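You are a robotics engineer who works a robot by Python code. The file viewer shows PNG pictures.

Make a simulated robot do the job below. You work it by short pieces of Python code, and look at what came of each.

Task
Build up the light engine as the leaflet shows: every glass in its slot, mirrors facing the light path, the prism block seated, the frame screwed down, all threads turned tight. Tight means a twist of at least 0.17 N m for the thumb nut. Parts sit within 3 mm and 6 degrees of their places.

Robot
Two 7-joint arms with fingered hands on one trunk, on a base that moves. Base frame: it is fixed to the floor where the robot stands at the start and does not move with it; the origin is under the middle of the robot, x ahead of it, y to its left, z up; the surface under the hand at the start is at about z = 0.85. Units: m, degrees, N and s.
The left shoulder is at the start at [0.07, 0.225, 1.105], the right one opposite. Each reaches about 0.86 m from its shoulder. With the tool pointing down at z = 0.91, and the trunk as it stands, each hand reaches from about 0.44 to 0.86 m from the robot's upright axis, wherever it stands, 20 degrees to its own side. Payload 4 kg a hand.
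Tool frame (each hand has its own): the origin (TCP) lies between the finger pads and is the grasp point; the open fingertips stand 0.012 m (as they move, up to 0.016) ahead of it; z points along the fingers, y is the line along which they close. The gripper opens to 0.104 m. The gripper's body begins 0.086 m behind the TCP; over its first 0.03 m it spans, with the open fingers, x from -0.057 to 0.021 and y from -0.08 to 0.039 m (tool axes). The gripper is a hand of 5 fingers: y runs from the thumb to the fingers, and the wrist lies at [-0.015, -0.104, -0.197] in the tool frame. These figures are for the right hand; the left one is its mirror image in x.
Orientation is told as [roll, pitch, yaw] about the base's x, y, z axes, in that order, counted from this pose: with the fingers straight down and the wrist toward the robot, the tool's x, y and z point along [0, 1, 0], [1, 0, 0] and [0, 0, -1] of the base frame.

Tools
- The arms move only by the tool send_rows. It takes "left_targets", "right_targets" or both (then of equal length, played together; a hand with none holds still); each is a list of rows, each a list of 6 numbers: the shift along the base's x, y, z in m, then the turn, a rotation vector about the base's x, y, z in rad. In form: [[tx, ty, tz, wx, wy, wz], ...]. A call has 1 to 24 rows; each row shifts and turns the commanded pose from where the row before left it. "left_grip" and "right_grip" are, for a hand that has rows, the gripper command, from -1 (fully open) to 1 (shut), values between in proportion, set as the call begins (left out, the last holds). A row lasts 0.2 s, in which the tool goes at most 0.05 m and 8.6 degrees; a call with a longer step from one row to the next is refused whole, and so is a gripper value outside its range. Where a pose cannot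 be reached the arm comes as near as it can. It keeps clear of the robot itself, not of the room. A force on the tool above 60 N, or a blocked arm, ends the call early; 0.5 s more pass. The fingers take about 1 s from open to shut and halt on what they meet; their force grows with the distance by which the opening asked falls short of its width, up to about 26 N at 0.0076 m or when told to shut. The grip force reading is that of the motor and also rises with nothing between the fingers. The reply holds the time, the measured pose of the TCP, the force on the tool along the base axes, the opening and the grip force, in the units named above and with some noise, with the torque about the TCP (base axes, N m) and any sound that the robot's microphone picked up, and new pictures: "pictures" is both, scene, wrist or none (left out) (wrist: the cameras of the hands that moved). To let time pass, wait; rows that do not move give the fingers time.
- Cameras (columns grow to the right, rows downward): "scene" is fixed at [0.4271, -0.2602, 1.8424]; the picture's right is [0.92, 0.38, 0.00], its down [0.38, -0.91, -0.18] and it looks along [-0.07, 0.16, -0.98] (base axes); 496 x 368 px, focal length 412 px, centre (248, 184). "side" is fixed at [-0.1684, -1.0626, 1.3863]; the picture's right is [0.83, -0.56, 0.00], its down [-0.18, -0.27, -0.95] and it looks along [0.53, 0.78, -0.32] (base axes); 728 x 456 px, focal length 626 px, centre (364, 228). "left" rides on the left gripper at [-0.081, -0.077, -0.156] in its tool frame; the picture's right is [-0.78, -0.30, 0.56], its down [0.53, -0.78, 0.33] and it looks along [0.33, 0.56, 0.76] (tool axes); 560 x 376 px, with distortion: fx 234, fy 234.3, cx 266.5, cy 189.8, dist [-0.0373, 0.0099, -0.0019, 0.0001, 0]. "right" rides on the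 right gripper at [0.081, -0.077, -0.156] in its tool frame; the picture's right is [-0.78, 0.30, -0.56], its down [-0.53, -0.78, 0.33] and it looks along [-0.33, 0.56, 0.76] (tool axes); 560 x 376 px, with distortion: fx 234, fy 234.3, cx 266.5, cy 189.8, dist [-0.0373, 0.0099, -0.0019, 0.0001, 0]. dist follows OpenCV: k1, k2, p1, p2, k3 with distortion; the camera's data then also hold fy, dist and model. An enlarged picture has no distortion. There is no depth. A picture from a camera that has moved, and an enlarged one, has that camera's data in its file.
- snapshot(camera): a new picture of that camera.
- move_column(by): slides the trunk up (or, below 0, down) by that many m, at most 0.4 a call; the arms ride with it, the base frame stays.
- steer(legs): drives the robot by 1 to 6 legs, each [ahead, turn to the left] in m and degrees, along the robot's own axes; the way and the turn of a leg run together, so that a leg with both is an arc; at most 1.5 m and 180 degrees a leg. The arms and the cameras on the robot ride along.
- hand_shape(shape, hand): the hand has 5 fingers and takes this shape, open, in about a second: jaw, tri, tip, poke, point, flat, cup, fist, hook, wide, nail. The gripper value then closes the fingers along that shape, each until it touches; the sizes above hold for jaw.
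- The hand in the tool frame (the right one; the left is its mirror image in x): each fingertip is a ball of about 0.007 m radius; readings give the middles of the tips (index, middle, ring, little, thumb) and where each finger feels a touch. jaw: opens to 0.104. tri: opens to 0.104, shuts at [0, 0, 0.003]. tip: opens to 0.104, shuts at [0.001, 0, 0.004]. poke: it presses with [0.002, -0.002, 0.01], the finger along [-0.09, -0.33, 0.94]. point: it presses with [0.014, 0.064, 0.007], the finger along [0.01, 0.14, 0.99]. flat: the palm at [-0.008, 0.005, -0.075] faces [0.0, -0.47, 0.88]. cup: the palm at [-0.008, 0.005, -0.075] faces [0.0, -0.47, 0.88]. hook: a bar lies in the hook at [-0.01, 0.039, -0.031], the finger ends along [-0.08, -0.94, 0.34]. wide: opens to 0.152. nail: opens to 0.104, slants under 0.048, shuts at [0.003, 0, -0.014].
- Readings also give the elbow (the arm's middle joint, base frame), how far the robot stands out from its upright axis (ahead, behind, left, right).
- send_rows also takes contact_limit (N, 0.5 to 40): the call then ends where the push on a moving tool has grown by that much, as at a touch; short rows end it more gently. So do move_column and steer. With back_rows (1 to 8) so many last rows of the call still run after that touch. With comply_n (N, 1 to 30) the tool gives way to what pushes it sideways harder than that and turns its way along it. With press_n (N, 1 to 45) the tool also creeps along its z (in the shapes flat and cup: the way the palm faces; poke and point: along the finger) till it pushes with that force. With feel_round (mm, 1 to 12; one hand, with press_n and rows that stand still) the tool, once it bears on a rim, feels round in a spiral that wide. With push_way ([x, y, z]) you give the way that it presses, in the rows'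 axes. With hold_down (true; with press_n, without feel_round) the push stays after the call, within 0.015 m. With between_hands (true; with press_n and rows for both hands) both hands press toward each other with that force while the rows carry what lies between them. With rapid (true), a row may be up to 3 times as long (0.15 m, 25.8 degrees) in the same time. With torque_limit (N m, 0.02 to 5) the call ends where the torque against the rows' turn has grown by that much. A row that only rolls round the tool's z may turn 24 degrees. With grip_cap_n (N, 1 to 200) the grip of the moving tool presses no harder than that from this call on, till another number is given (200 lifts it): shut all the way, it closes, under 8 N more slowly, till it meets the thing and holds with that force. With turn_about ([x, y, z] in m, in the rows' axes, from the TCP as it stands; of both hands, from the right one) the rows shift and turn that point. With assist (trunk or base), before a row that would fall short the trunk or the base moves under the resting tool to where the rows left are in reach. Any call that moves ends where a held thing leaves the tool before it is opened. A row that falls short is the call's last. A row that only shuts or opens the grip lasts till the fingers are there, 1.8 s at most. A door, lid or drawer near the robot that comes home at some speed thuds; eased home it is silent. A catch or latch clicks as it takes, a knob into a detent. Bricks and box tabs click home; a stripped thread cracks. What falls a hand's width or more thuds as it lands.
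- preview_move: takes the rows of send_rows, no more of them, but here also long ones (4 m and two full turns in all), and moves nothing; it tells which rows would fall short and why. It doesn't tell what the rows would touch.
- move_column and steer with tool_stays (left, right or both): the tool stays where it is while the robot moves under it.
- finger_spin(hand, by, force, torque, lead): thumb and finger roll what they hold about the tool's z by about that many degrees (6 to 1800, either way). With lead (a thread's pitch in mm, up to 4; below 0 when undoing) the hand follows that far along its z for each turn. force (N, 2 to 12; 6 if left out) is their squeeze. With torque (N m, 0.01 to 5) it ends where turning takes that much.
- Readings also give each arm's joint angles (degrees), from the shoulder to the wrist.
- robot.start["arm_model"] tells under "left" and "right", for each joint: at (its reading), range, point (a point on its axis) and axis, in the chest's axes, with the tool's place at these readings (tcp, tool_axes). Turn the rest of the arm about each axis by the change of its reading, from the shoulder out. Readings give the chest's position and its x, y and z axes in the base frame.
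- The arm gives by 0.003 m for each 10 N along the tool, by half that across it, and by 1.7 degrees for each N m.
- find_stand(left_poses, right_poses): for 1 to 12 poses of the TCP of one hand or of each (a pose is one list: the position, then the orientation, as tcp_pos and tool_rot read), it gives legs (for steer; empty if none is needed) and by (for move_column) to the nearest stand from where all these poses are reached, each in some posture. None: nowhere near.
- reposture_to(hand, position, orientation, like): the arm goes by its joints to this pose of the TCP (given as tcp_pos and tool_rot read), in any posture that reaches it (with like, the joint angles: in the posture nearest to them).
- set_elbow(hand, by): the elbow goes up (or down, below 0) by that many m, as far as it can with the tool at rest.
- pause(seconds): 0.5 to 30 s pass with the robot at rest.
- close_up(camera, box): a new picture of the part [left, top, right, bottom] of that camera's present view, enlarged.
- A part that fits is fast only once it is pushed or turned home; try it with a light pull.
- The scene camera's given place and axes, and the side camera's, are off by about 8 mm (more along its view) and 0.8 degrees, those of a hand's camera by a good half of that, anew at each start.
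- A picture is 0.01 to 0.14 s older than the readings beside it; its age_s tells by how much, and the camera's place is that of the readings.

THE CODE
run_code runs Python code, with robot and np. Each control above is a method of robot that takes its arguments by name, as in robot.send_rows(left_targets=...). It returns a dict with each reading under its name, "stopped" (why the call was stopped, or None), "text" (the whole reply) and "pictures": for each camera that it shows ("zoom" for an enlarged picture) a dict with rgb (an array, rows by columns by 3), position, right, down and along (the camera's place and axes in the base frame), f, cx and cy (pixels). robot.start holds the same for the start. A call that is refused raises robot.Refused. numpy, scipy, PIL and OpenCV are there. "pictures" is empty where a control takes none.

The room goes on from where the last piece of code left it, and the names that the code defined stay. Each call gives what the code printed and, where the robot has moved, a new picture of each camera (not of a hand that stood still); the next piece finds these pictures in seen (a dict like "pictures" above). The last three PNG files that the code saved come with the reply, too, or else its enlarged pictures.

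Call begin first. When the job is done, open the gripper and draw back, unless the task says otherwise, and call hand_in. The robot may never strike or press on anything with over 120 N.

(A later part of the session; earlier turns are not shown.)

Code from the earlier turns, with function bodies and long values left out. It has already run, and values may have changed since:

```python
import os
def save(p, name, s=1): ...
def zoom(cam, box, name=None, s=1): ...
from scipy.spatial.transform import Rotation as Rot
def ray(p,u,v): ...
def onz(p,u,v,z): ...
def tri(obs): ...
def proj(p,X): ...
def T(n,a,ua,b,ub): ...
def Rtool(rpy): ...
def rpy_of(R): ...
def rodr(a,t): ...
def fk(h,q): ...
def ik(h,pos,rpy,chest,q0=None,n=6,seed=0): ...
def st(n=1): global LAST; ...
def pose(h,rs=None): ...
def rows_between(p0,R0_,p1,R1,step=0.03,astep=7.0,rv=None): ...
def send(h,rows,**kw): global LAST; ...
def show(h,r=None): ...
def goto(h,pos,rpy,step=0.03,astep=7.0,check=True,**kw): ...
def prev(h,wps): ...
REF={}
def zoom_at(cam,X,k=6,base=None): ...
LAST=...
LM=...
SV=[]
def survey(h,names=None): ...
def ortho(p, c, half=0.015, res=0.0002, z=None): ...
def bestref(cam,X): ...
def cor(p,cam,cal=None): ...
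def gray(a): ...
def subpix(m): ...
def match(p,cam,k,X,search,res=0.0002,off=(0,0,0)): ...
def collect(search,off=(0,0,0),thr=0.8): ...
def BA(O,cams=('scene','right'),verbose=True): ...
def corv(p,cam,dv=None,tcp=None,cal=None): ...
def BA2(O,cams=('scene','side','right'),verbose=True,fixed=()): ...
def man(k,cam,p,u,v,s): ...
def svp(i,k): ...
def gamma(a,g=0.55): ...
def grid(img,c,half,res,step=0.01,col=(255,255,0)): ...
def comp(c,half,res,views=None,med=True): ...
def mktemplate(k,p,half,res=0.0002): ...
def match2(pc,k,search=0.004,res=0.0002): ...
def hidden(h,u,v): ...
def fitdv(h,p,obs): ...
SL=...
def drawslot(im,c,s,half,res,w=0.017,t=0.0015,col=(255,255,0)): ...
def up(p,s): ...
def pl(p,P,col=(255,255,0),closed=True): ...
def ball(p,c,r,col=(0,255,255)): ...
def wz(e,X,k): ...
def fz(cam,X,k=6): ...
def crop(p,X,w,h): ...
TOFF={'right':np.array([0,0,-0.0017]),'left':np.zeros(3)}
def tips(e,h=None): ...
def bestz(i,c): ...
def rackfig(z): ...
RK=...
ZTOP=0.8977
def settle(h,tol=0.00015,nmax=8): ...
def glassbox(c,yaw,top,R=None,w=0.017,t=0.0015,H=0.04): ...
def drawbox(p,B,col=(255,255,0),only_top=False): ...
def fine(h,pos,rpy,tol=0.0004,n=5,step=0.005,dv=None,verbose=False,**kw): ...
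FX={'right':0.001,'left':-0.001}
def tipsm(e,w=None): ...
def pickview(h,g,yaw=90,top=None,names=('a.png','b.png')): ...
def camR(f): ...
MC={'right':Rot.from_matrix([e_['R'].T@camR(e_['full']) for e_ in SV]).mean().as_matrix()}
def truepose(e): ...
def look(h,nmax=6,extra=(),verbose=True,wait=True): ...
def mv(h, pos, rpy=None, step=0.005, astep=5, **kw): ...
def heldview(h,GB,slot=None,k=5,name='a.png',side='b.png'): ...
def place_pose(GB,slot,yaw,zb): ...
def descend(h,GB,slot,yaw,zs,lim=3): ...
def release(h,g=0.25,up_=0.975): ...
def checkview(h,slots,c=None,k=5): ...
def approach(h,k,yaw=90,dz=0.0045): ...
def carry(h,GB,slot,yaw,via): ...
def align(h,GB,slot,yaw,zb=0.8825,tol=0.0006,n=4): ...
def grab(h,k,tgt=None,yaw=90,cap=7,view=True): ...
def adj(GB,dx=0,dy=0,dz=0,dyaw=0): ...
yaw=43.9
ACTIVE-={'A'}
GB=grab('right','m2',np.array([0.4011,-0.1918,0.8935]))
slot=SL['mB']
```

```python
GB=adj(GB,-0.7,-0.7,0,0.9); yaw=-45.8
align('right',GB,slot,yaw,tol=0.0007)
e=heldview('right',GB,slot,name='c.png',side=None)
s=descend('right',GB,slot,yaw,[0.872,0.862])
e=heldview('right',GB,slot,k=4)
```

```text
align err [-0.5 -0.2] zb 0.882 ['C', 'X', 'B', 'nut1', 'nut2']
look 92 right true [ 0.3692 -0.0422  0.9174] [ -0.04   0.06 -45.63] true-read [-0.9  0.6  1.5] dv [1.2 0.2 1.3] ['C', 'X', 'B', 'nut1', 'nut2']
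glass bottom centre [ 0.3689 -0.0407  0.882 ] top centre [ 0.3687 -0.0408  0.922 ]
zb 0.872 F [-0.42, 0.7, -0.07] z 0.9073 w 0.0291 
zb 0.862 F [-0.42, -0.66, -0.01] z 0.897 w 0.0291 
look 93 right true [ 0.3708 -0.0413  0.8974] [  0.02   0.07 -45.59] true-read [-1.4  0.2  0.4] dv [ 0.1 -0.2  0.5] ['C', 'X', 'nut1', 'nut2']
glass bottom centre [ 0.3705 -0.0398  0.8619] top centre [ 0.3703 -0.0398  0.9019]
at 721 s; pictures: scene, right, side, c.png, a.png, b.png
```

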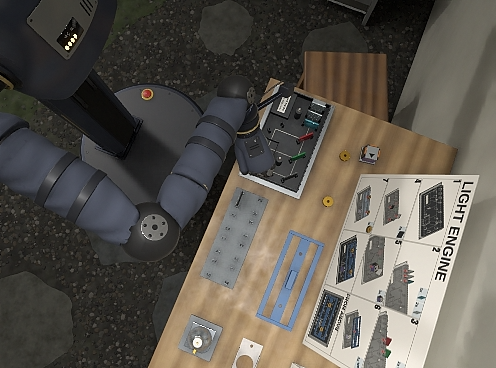

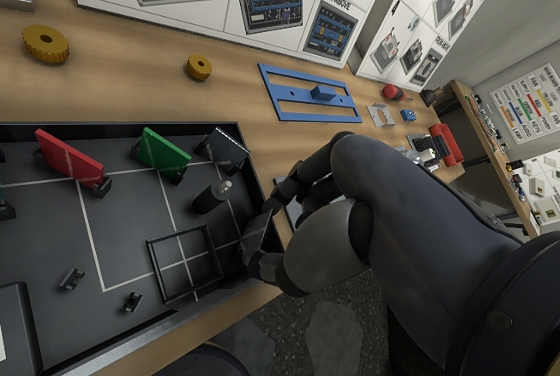

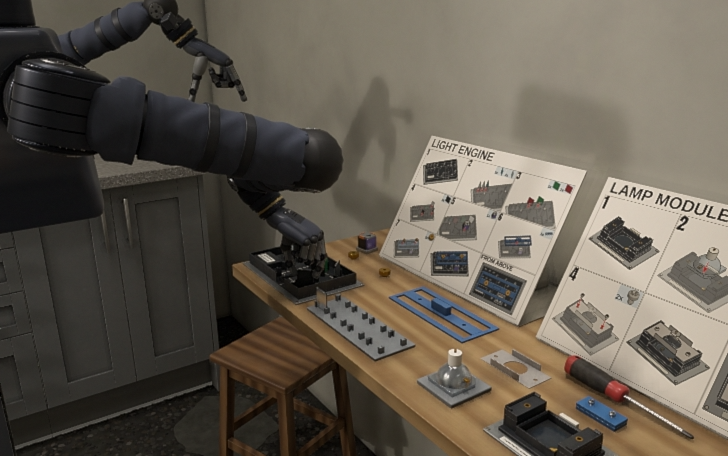

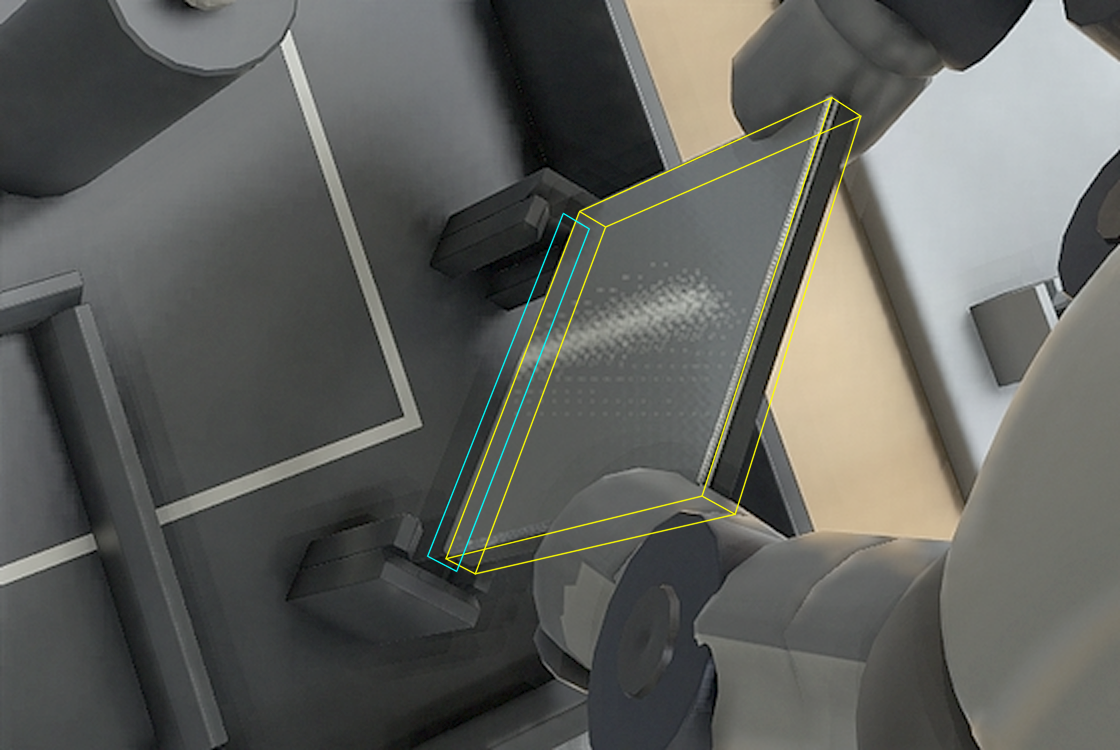

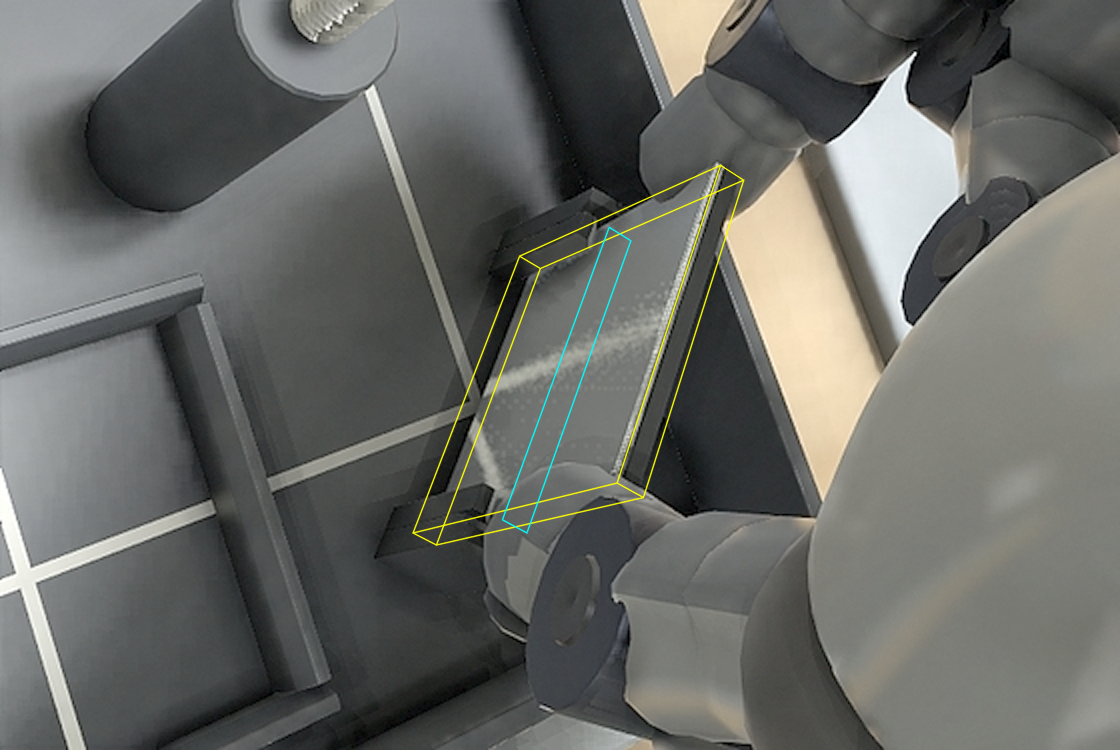

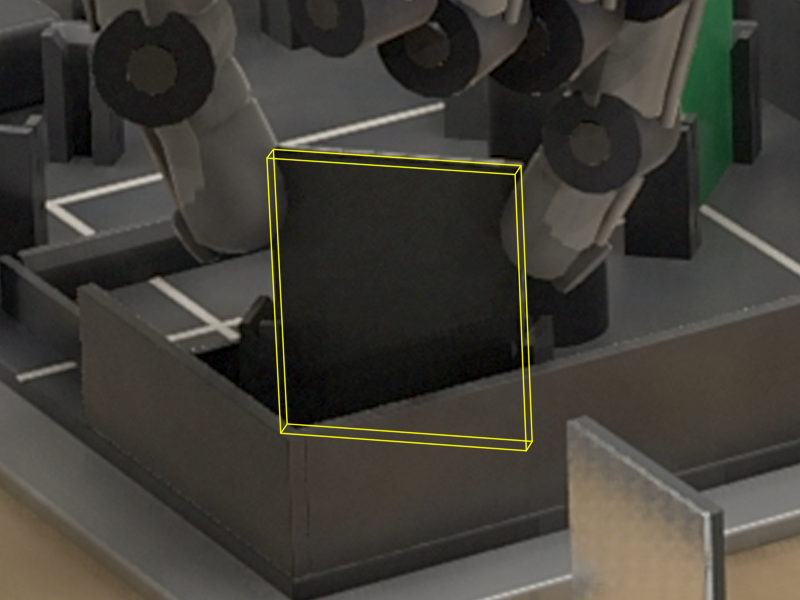

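```python
descend('right',GB,slot,yaw,[0.8606],lim=2)
release('right',0.25)
ACTIVE-={'B'}
e=checkview('right',['mB'],k=4.5)
mv('right',[0.44,-0.02,1.0],[0,0,20],step=0.025)
mv('right',[0.52,0.02,0.99],[0,0,0],step=0.025); show('right')
e=look('right',extra=[((0.605,0.085,0.875),4)]); PV1=len(SV)-1
save(up(svp(PV1,'x0'),2),'c.png')
```

```text
zb 0.8606 F [-0.17, -0.11, 0.18] z 0.8958 w 0.0291 
right pos [0.3708, -0.0422, 0.8958] rot [0.3, -0.6, -46.1] F [0.6, -0.6, 0.3] T [0.01, -0.02, 0.0] w 0.037 gf 0.0 q [73, 12, -104, 97, 45, -102, 136] t 726.4
right pos [0.3707, -0.0443, 0.974] rot [0.3, -0.7, -46.1] F [0.2, 0.4, -0.5] T [-0.04, -0.01, -0.01] w 0.037 gf 0.1 q [86, 12, -105, 104, 58, -104, 139] t 730.1
look 94 right true [ 0.3697 -0.0427  0.9749] [  0.29  -0.62 -46.09] true-read [-1.2  1.6  1.3] dv [-0.8 -0.7  0.8] ['C', 'X', 'nut1', 'nut2']
right pos [0.5201, 0.0195, 0.9898] rot [0.0, 0.4, 0.0] F [-0.1, -0.3, -0.4] T [-0.01, -0.03, 0.0] w 0.037 gf 0.0 q [91, 9, -108, 77, 57, -62, 82] t 738.2
look 95 right true [0.5197 0.0197 0.9908] [-0.08  0.32  0.07] true-read [-0.4  0.7  0.8] dv [-0.2 -0.9  0.2] ['nut1', 'prism']
at 740 s; pictures: scene, right, side, a.png, b.png, c.png
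```

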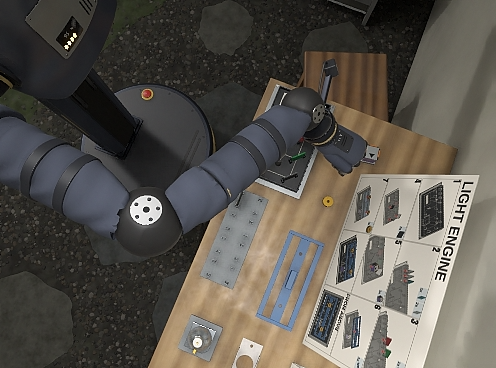

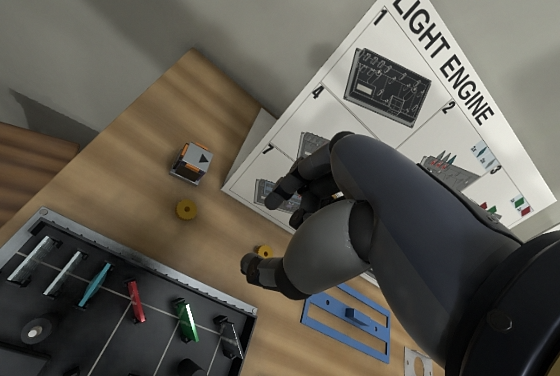

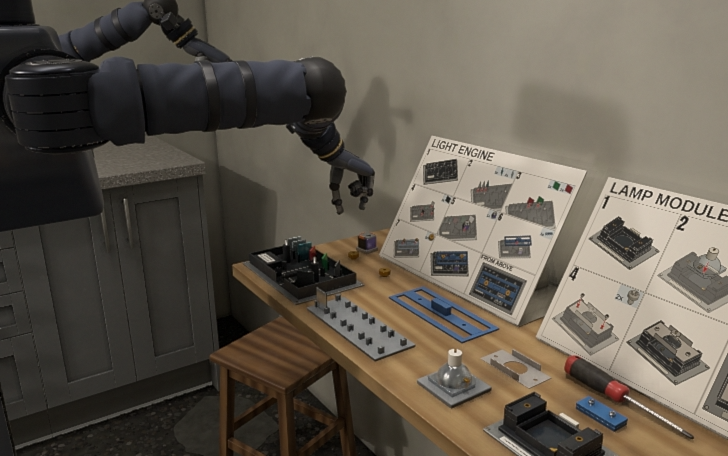

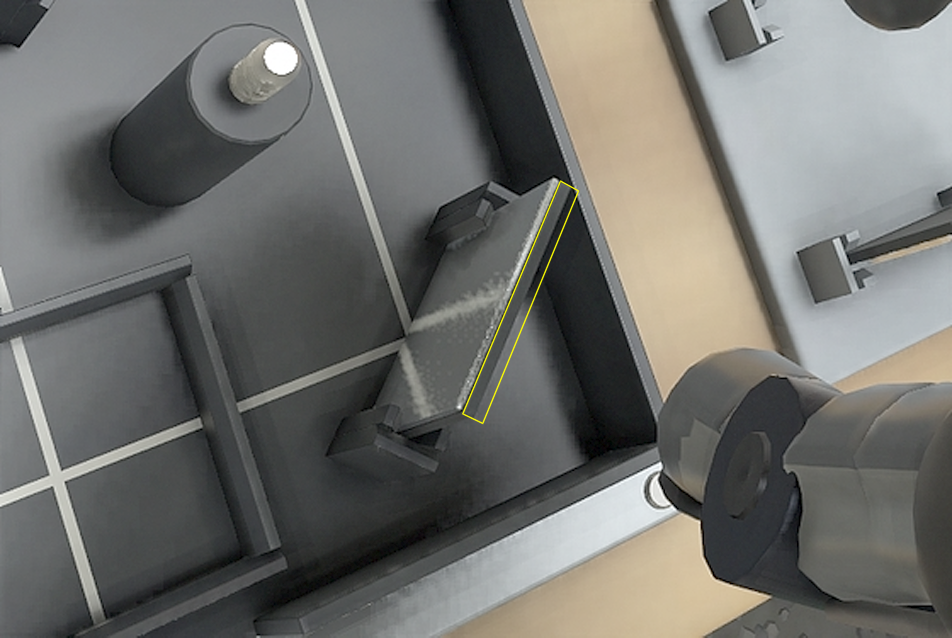

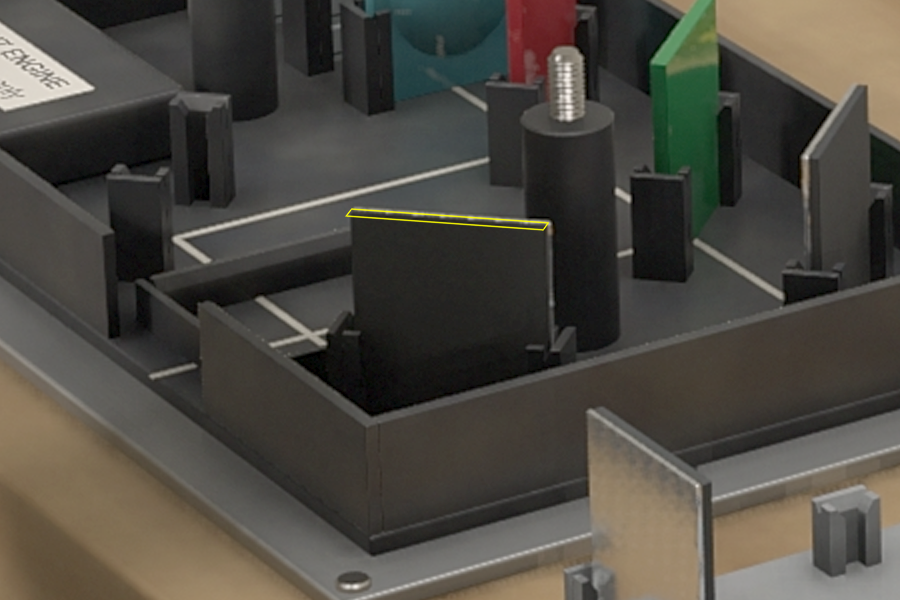

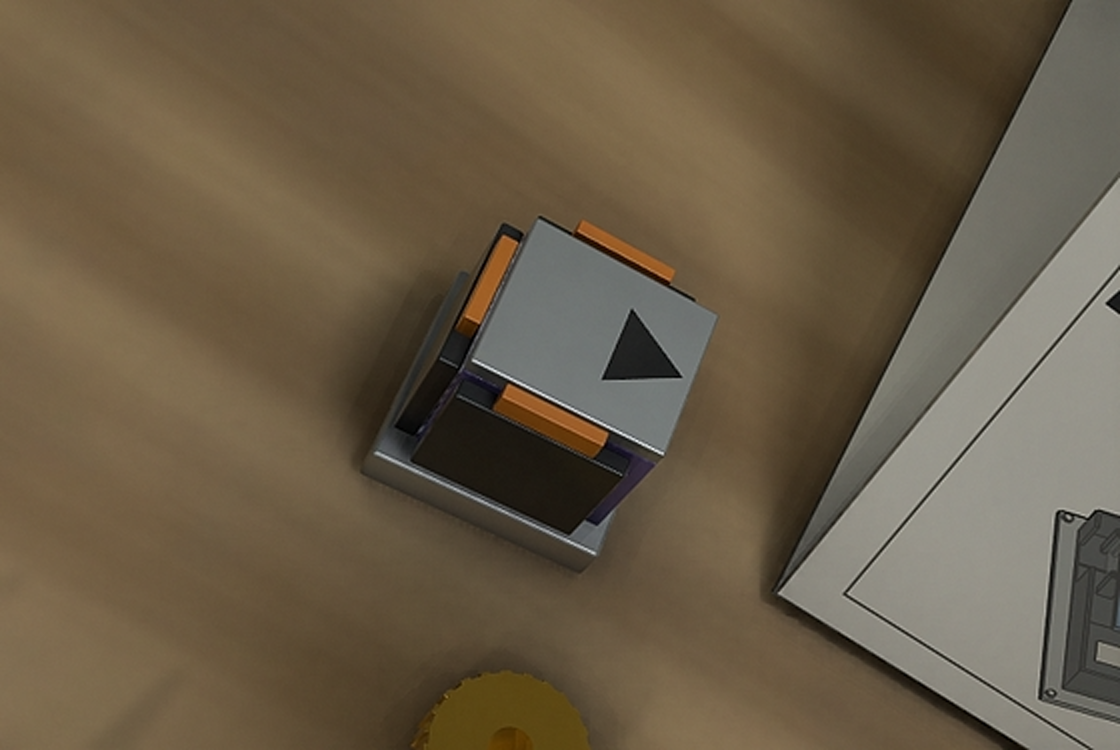

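```python
st(); show('right'); show('left'); print(len(SV), sorted(ACTIVE))
p=up(svp(PV1,'x0'),2)
cap=np.array([onz(p,u,v,0.8914) for u,v in [(539,217),(718,315),(663,454),(472,360)]])
print(cap, cap.mean(0)); 
for i in range(4):
    d=cap[(i+1)%4]-cap[i]; print(np.linalg.norm(d)*1000,np.degrees(np.arctan2(d[1],d[0])))
c=cap.mean(0)
ims=[grid(gamma(ortho(q,c,0.028,0.00014),0.7),c,0.028,0.00014) for q in [svp(PV1,'x0'),cor(REF['scene'][9],'scene'),svp(5,'prism')]]
c2=np.array([0.3694,0.0114,0.868])
ims2=[]
for z in (0.868,):
    c2[2]=z; ims2=[grid(gamma(ortho(svp(i,'X'),c2,0.028,0.00014),0.5),c2,0.028,0.00014) for i in (3,5,10)]
save(np.vstack([np.hstack(ims),np.hstack(ims2)]),'a.png')
```

```text
right pos [0.5204, 0.0192, 0.9898] rot [0.0, 0.4, 0.1] F [-0.5, 0.5, 0.4] T [0.01, 0.02, 0.01] w 0.037 gf 0.1 q [91, 9, -108, 77, 57, -62, 82] t 742.5
left pos [0.3606, 0.3313, 1.1985] rot [-0.1, -0.1, -19.9] F [-1.1, 0.1, 0.6] T [0.01, 0.01, -0.01] w 0.0977 gf 0.1 q [79, 79, -55, 117, 88, -77, 18] t 742.5
96 ['C', 'X', 'inlet', 'label', 'nut1', 'nut2', 'prism']
[[0.6166 0.102  0.8914]
 [0.6206 0.0721 0.8914]
 [0.5936 0.0683 0.8914]
 [0.5892 0.0981 0.8914]] [0.605  0.0851 0.8914]
30.219747370439574 -82.40507690324272
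27.279179306563783 -172.062540766717
30.109336663024283 98.36043818044593
27.68234117691407 8.166563832769478
at 743 s; pictures: scene, side, a.png
```

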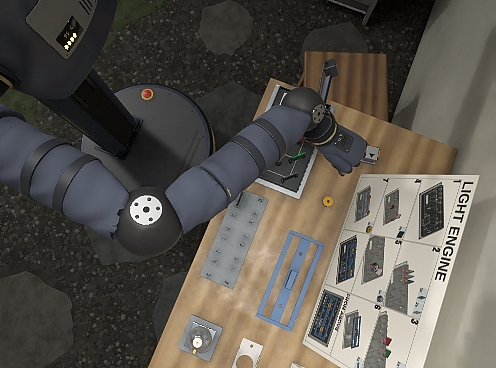

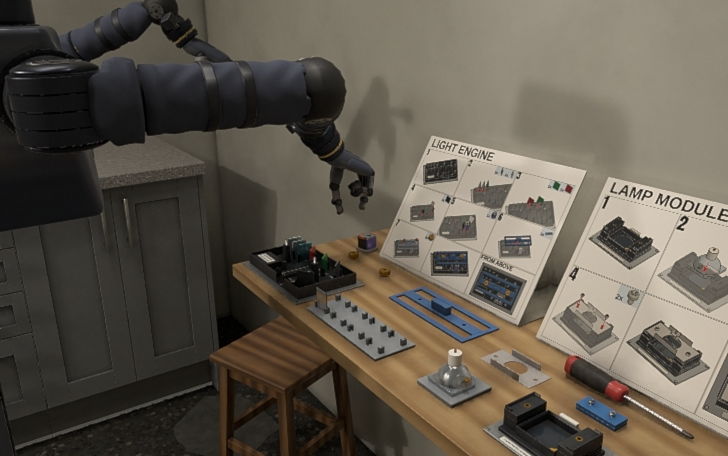

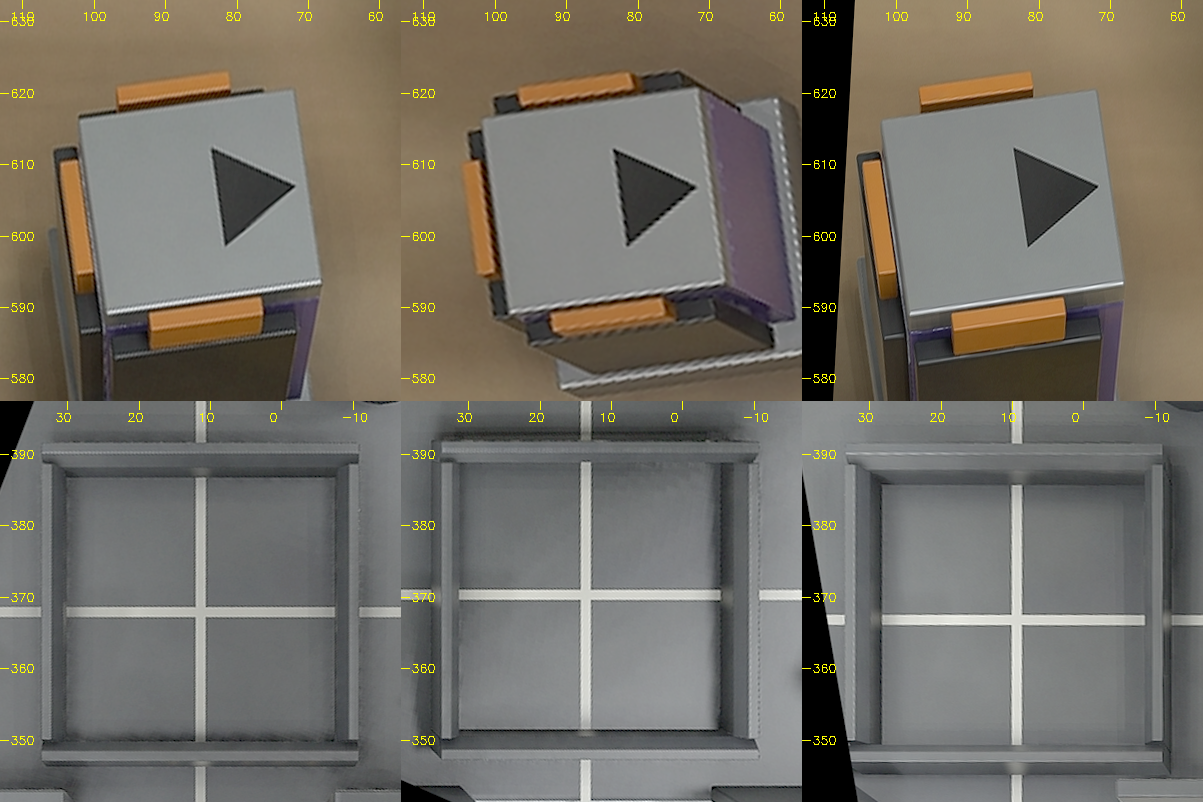

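```python
mv('right',[0.44,-0.15,1.06],[0,0,40],step=0.03)
mv('right',[0.44,-0.37,1.10],[0,0,60],step=0.03); show('right')
PLs=[[0.42,0.2,1.03,0,0,-20],[0.44,0.14,1.0,0,0,-85],[0.45,0.1,1.0,0,0,-40],[0.44,0.1,1.0,0,0,0],[0.40,0.08,1.0,0,0,40],[0.42,0.1,1.04,0,-20,-10],[0.44,0.1,1.04,-22,0,-40],[0.43,0.14,1.04,0,18,-50],[0.43,0.16,1.04,20,0,-50]]
prev('left',PLs)
LV=[]
for P in PLs[:2]:
    goto('left',P[:3],P[3:],grip=0.18); show('left'); survey('left',sorted(ACTIVE)); LV.append(len(SV)-1)
save(up(SV[LV[1]]['z']['X'],1.5),'a.png')
```

```text
right pos [0.4403, -0.3706, 1.099] rot [-0.1, -0.4, 59.9] F [-0.4, 0.6, -0.4] T [0.04, 0.02, 0.01] w 0.037 gf 0.0 q [101, 68, -102, 82, 124, -64, -54] t 749.0
every row is in reach
left fingertips at the last pose, as now bent (base frame): [[0.468, 0.115, 1.039], [0.422, 0.158, 1.088], [0.429, 0.168, 1.101], [0.435, 0.174, 1.111], [0.392, 0.206, 1.039]]
left pos [0.4218, 0.199, 1.0302] rot [0.0, 0.1, -19.9] F [0.1, 0.3, -0.4] T [0.0, 0.02, -0.02] w 0.042 gf 0.1 q [67, 57, -71, 115, 56, -65, 40] t 751.4
96 left [0.4214 0.1988 1.0289] [  0.    0.  -19.9] ['C', 'X', 'inlet', 'label', 'nut1', 'nut2', 'prism']
left pos [0.4395, 0.1409, 1.0014] rot [0.0, -0.1, -85.3] F [-0.2, -0.4, -0.5] T [0.01, 0.01, 0.01] w 0.042 gf 0.0 q [68, 42, -70, 85, 101, -68, -50] t 754.3
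97 left [0.4395 0.1407 1.0016] [  0.   -0.1 -85.2] ['C', 'X', 'inlet', 'label', 'nut1', 'nut2', 'prism']
at 755 s; pictures: scene, right, left, side, a.png
```

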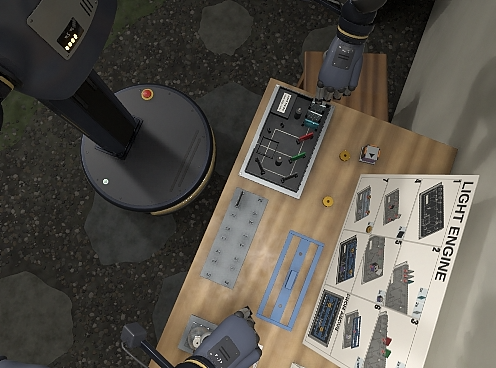

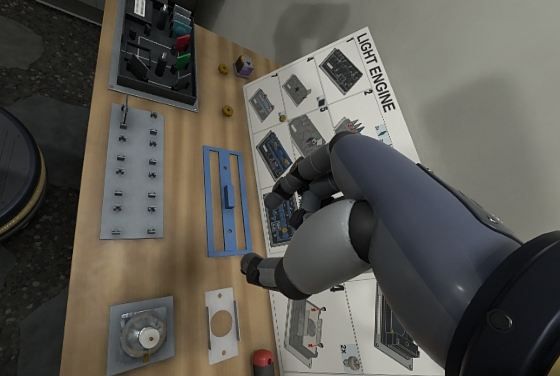

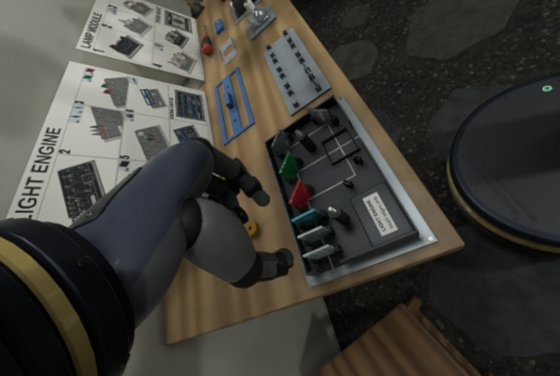

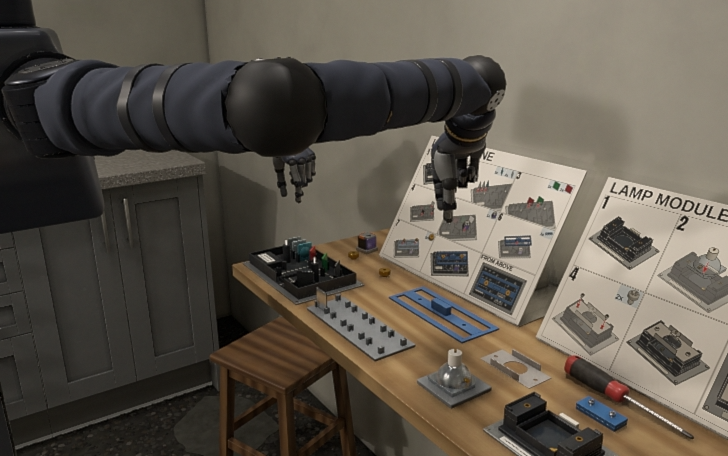

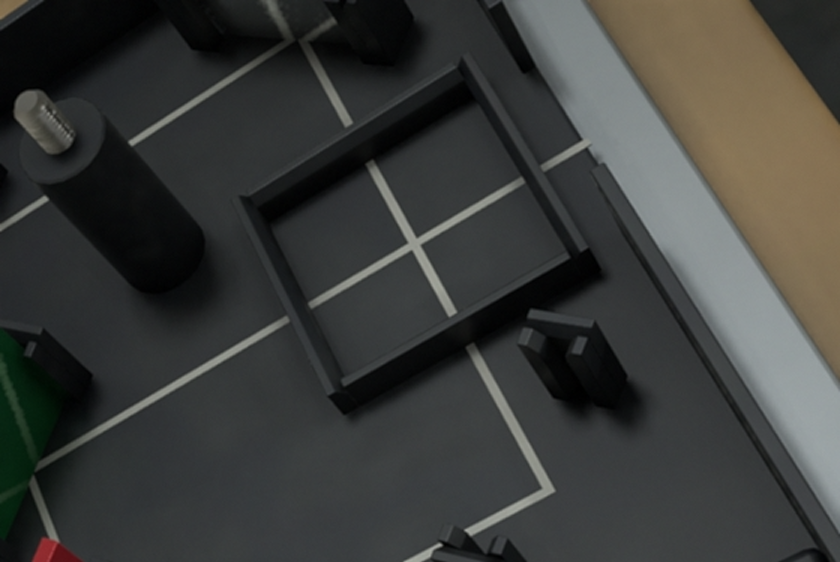

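```python
for P in PLs[2:]:
    goto('left',P[:3],P[3:]); show('left'); survey('left',sorted(ACTIVE)); LV.append(len(SV)-1)
def collectL(search,thr):
    OL=[]
    for i in LV:
        for k,z in SV[i]['z'].items():
            uv,s=match2(cor(z,'left'),k,search)
            if s>thr: OL.append(('left',i,k,z,uv,s))
    return OL
OL=collectL(0.012,0.88); print(len(OL))
res=BA2(OL,cams=('left',),fixed=tuple(LM),verbose=False)
OL=collectL(0.004,0.85); print(len(OL),[(o[1],o[2]) for o in OL])
res=BA2(OL,cams=('left',),fixed=tuple(LM))
offs=np.array([SV[i]['R'].T@(SV[i]['full']['position']-SV[i]['p']) for i in LV]); print(offs.mean(0),offs.std(0))
ML=Rot.from_matrix([SV[i]['R'].T@camR(SV[i]['full']) for i in LV]).mean().as_matrix(); print(np.degrees(Rot.from_matrix(ML@MC['left'].T).as_rotvec()))
```

```text
left pos [0.45, 0.1003, 0.9997] rot [0.2, 0.0, -39.6] F [-0.1, -0.2, 0.1] T [0.03, 0.02, 0.0] w 0.042 gf 0.0 q [68, 42, -76, 102, 62, -58, 21] t 756.6
98 left [0.4505 0.1004 0.9995] [  0.2   0.  -39.7] ['C', 'X', 'inlet', 'label', 'nut1', 'nut2', 'prism']
left pos [0.439, 0.0987, 1.0] rot [-0.4, 0.1, 0.1] F [0.8, 0.2, -0.2] T [0.01, 0.01, 0.01] w 0.042 gf 0.1 q [66, 35, -75, 109, 37, -84, 70] t 758.6
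99 left [0.439  0.0991 0.9998] [-0.2  0.1 -0. ] ['C', 'X', 'inlet', 'label', 'nut1', 'nut2', 'prism']
left pos [0.4005, 0.0811, 1.0003] rot [0.0, -0.2, 40.2] F [0.6, 1.1, 0.0] T [0.02, 0.0, -0.03] w 0.042 gf 0.0 q [67, 21, -78, 106, 35, -116, 110] t 760.6
100 left [0.4007 0.0815 1.0001] [ 0.2 -0.3 40. ] ['C', 'X', 'inlet', 'label', 'nut1', 'nut2', 'prism']
left pos [0.4191, 0.0979, 1.041] rot [0.2, -19.7, -10.1] F [0.2, -0.2, -0.5] T [-0.01, -0.01, 0.01] w 0.042 gf 0.0 q [74, 45, -90, 126, 18, -73, 81] t 763.3
101 left [0.4191 0.0983 1.0409] [  0.1 -19.6  -9.8] ['C', 'X', 'inlet', 'nut1', 'nut2', 'prism']
left pos [0.4397, 0.1002, 1.0384] rot [-22.6, -0.1, -40.4] F [-0.3, -0.8, -0.3] T [0.02, 0.01, -0.02] w 0.042 gf 0.0 q [81, 46, -88, 93, 102, -47, 6] t 765.5
102 left [0.4394 0.1003 1.0385] [-22.4  -0.2 -40.3] ['C', 'X', 'inlet', 'label', 'nut1', 'nut2', 'prism']
left pos [0.4304, 0.1413, 1.0424] rot [0.1, 18.0, -50.1] F [0.8, -0.1, 0.0] T [-0.01, 0.0, -0.04] w 0.042 gf 0.1 q [94, 39, -97, 94, 91, -66, 4] t 767.6
103 left [0.4304 0.1409 1.042 ] [  0.   18.  -50.1] ['C', 'X', 'inlet', 'label', 'nut1', 'nut2', 'prism']
left pos [0.4299, 0.1597, 1.0388] rot [20.2, -0.3, -49.9] F [0.3, 0.9, 0.5] T [0.02, -0.02, -0.02] w 0.042 gf 0.1 q [91, 52, -99, 116, 55, -52, 21] t 769.3
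104 left [0.4303 0.1593 1.0385] [ 20.1  -0.2 -49.9] ['C', 'X', 'inlet', 'label', 'nut1', 'nut2', 'prism']
52
52 [(96, 'C'), (96, 'X'), (96, 'inlet'), (96, 'label'), (96, 'nut1'), (96, 'nut2'), (96, 'prism'), (97, 'C'), (97, 'X'), (97, 'inlet'), (97, 'label'), (97, 'nut1'), (98, 'C'), (98, 'X'), (98, 'inlet'), (98, 'label'), (98, 'nut1'), (98, 'nut2'), (99, 'C'), (99, 'X'), (99, 'label'), (99, 'nut1'), (99, 'nut2'), (99, 'prism'), (100, 'C'), (100, 'X'), (100, 'nut1'), (100, 'nut2'), (100, 'prism'), (101, 'C'), (101, 'X'), (101, 'nut1'), (101, 'nut2'), (101, 'prism'), (102, 'C'), (102, 'X'), (102, 'inlet'), (102, 'label'), (102, 'nut2'), (103, 'C'), (103, 'X'), (103, 'inlet'), (103, 'label'), (103, 'nut1'), (103, 'nut2'), (104, 'C'), (104, 'X'), (104, 'inlet'), (104, 'label'), (104, 'nut1'), (104, 'nut2'), (104, 'prism')]
left [-0.3831  4.5723 -5.353 ] [-0.3111 -0.3578  0.406 ]
view 96 [0.3 0.1 0.4] [-0.03 -0.08  0.05] rms 0.15
view 97 [-0.3  0.4  0.3] [ 0.09 -0.04 -0.04] rms 0.59
view 98 [ 0.6 -0.5 -0.5] [ 0.03 -0.05 -0.09] rms 0.2
view 99 [-0.3 -0.1 -0.4] [-0.07 -0.02 -0.01] rms 0.02
view 100 [-0.8 -0.1  0.3] [0.03 0.04 0.03] rms 0.02
view 101 [ 0.4 -0.2  0.4] [ 0.07 -0.03 -0.03] rms 0.03
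view 102 [ 0.  -0.4 -0.9] [-0.02 -0.03  0.02] rms 0.23
view 103 [-0.5 -0.4 -0.6] [0.06 0.06 0.01] rms 0.07
view 104 [-0.4  0.9  1.3] [ 0.05 -0.08  0.03] rms 0.13
[('left', 'inlet', [0.1, -0.5]), ('left', 'inlet', [-0.8, -1.7]), ('left', 'inlet', [-0.0, -0.7]), ('left', 'inlet', [0.0, -0.7]), ('left', 'inlet', [-0.1, -0.4])]
[-0.0812 -0.078  -0.1571] [0.0007 0.0012 0.0007]
[ 0.0344 -0.0596 -0.0205]
at 770 s; pictures: scene, left, side, 1251_zoom.png, 1252_zoom.png, 1253_zoom.png
```

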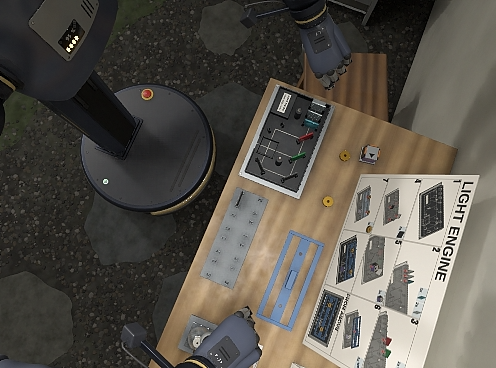

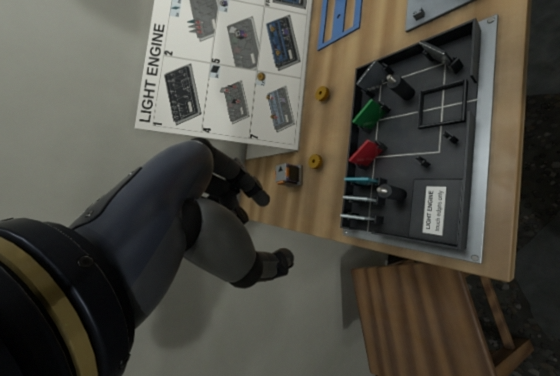

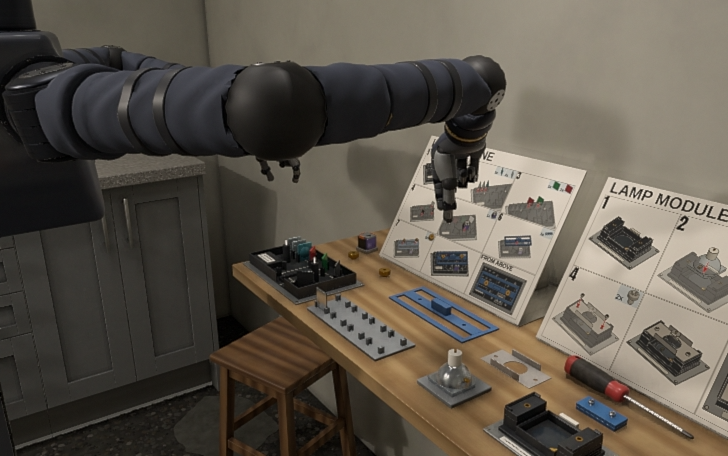

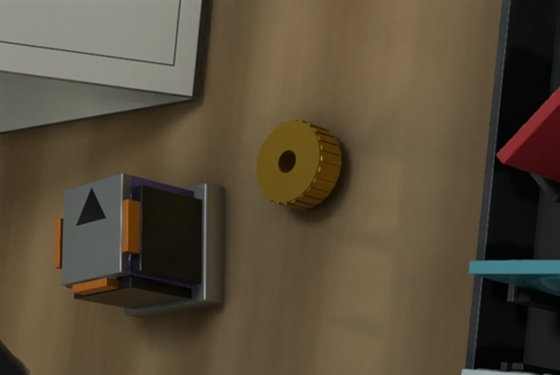

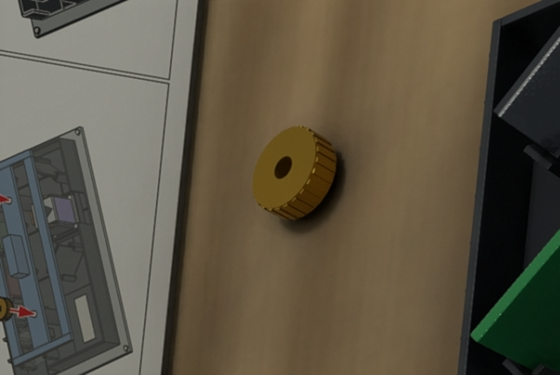

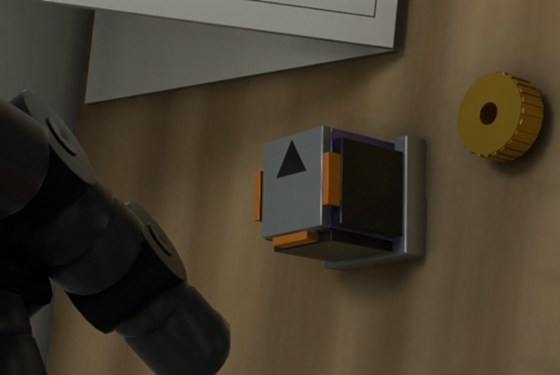

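```python
ACTIVE-={'inlet'}
res=BA2([o for o in OL if o[2]!='inlet'],cams=('left',),fixed=tuple(LM))
goto('left',[0.40,0.09,1.0],[0,0,-20]); e=look('left')
mv('left',[0.3695,0.0633,0.96],[0,0,0],step=0.02); show('left'); print(LAST['left_fingertips'])
e=look('left'); ti,tt=tipsm(e)
a=up(wz(e,e['pt'],4),1.6); a['rgb']=gamma(a['rgb'],0.6); ball(a,ti,0.007); ball(a,tt,0.0078); save(a,'a.png')
b=crop(up(fz('side',e['pt']),4),e['pt'],1000,600); b['rgb']=gamma(b['rgb'],0.5); ball(b,ti,0.007); ball(b,tt,0.0078); save(b,'b.png')
prev('left',[[0.36,-0.05,0.98,0,0,-60],[0.3545,-0.1335,0.97,0,0,-90],[0.3545,-0.1335,0.893,0,0,-90]])
```

```text
left [-0.4701  4.5106 -5.4367] [-0.3234 -0.3495  0.402 ]
view 96 [0.4 0.1 0.6] [ 0.   -0.04  0.03] rms 0.04
view 97 [-0.4  0.6  0.3] [ 0.04 -0.03 -0.02] rms 0.01
view 98 [ 0.6 -0.5 -0.5] [ 0.04 -0.04 -0.08] rms 0.02
view 99 [-0.2 -0.1 -0.5] [-0.07 -0.02 -0.01] rms 0.03
view 100 [-0.8 -0.1  0.2] [0.04 0.04 0.03] rms 0.02
view 101 [ 0.5 -0.3  0.4] [ 0.07 -0.03 -0.04] rms 0.03
view 102 [ 0.1 -0.5 -0.6] [ 0.02 -0.01  0.02] rms 0.03
view 103 [-0.5 -0.4 -0.6] [0.05 0.06 0.01] rms 0.03
view 104 [-0.4  1.1  1.2] [ 0.02 -0.07  0.03] rms 0.03
[]
look 105 left true [0.4002 0.0907 1.0001] [ -0.05   0.22 -20.14] true-read [-0.7  1.8 -0.2] dv [-0.1  1.6 -0.1] ['label', 'C', 'X', 'nut1', 'nut2']
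left pos [0.3715, 0.0611, 0.9598] rot [-0.2, -0.3, 0.1] F [-0.3, 0.2, -0.1] T [0.0, -0.01, 0.01] w 0.042 gf 0.0 q [76, 32, -96, 118, 35, -84, 92] t 773.3
[[0.0001, 0.0271, 0.0039], [0.009, -0.0044, -0.0472], [0.0247, -0.0064, -0.0549], [0.037, -0.0089, -0.0621], [-0.0001, -0.0288, 0.0024]]
look 106 left true [0.3696 0.063  0.9611] [-0.16 -0.28  0.04] true-read [-2.   1.5  1.6] dv [ 0.8  0.2 -0.3] ['X', 'C', 'nut2', 'nut1', 'prism']
every row is in reach
left fingertips at the last pose, as now bent (base frame): [[0.353, -0.161, 0.89], [0.362, -0.129, 0.941], [0.378, -0.126, 0.949], [0.39, -0.125, 0.956], [0.352, -0.104, 0.891]]
at 774 s; pictures: scene, left, side, a.png, b.png
```

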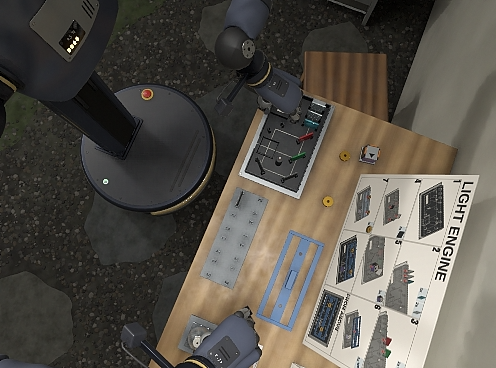

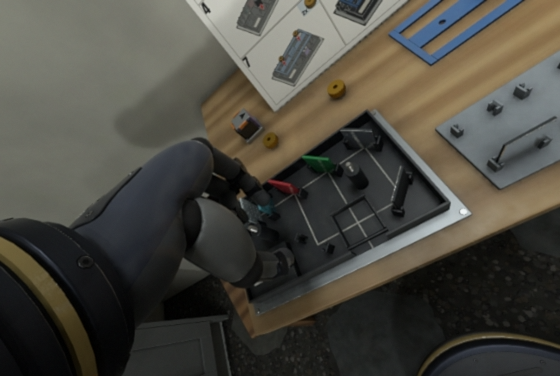

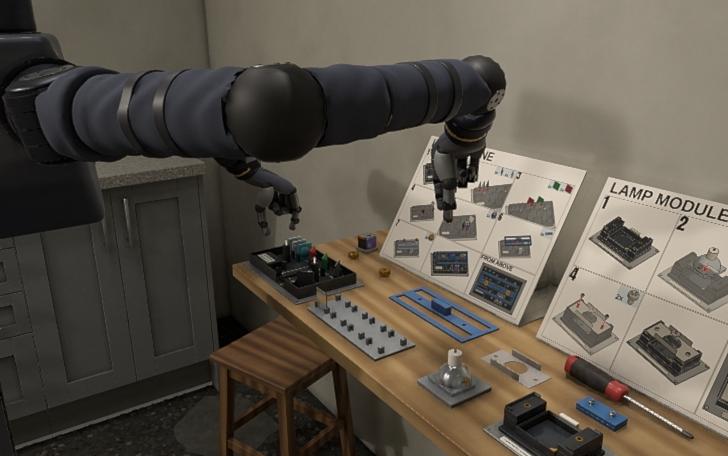

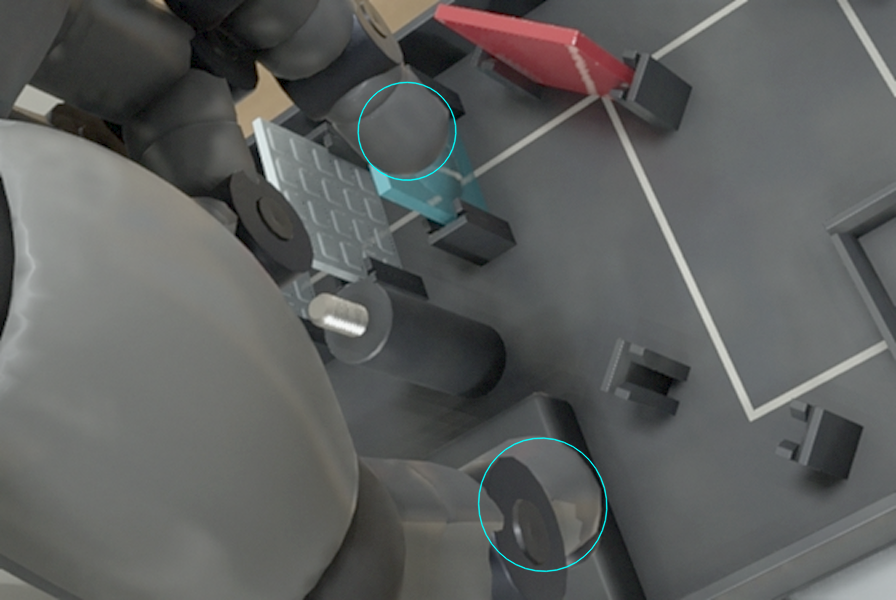

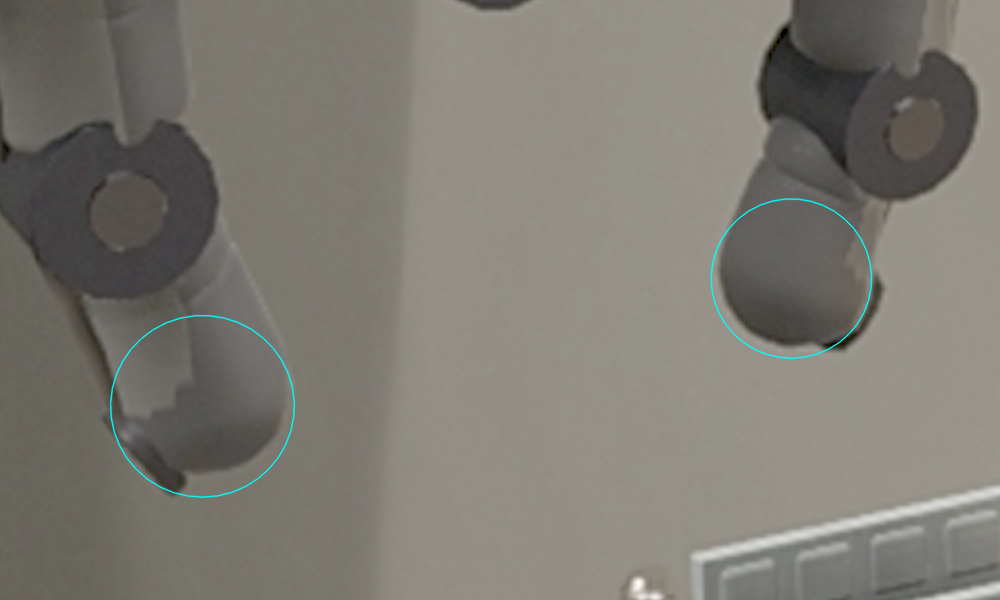

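```python
TOFF['left']=np.array([0,0,-0.0017]); FX['left']=-0.0011
mv('left',[0.36,-0.04,0.985],[0,0,-55],step=0.02); show('left')
g=RK['m1']; R=Rtool([0,0,-90]); tgt=np.array([g[0],g[1],ZTOP-0.004])-R@np.array([FX['left'],-0.0003,0]); print(tgt)
mv('left',tgt+[0,0,0.07],[0,0,-90],step=0.02); look('left'); show('left')
mv('left',tgt+[0,0,0.018],[0,0,-90],step=0.006,contact_limit=3); show('left')
e=pickview('left',g,-90)
```

```text
left pos [0.3595, -0.0406, 0.9837] rot [0.3, 0.3, -54.6] F [0.2, -0.4, 0.3] T [0.02, 0.02, 0.01] w 0.042 gf 0.2 q [83, 26, -99, 108, 58, -50, 38] t 776.7
[ 0.3556 -0.1338  0.8937]
look 107 left true [ 0.3564 -0.1354  0.9645] [ -0.05   0.03 -89.83] true-read [-0.1 -0.3 -0.2] dv [0. 0. 0.] []
left pos [0.3565, -0.1351, 0.9647] rot [0.0, 0.0, -89.8] F [0.6, -1.1, -1.1] T [0.03, 0.03, -0.03] w 0.042 gf 0.0 q [80, 10, -97, 84, 93, -45, -20] t 779.1
left pos [0.3564, -0.1338, 0.9115] rot [0.2, 0.1, -90.1] F [-0.5, -0.8, 0.4] T [0.04, 0.03, 0.02] w 0.042 gf 0.1 q [74, 9, -98, 80, 90, -42, -24] t 781.7
look 108 left true [ 0.3552 -0.1335  0.9105] [  0.14   0.2  -90.12] true-read [-1.2  0.5 -1. ] dv [0. 0. 0.] []
at 782 s; pictures: scene, left, side, a.png, b.png
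```

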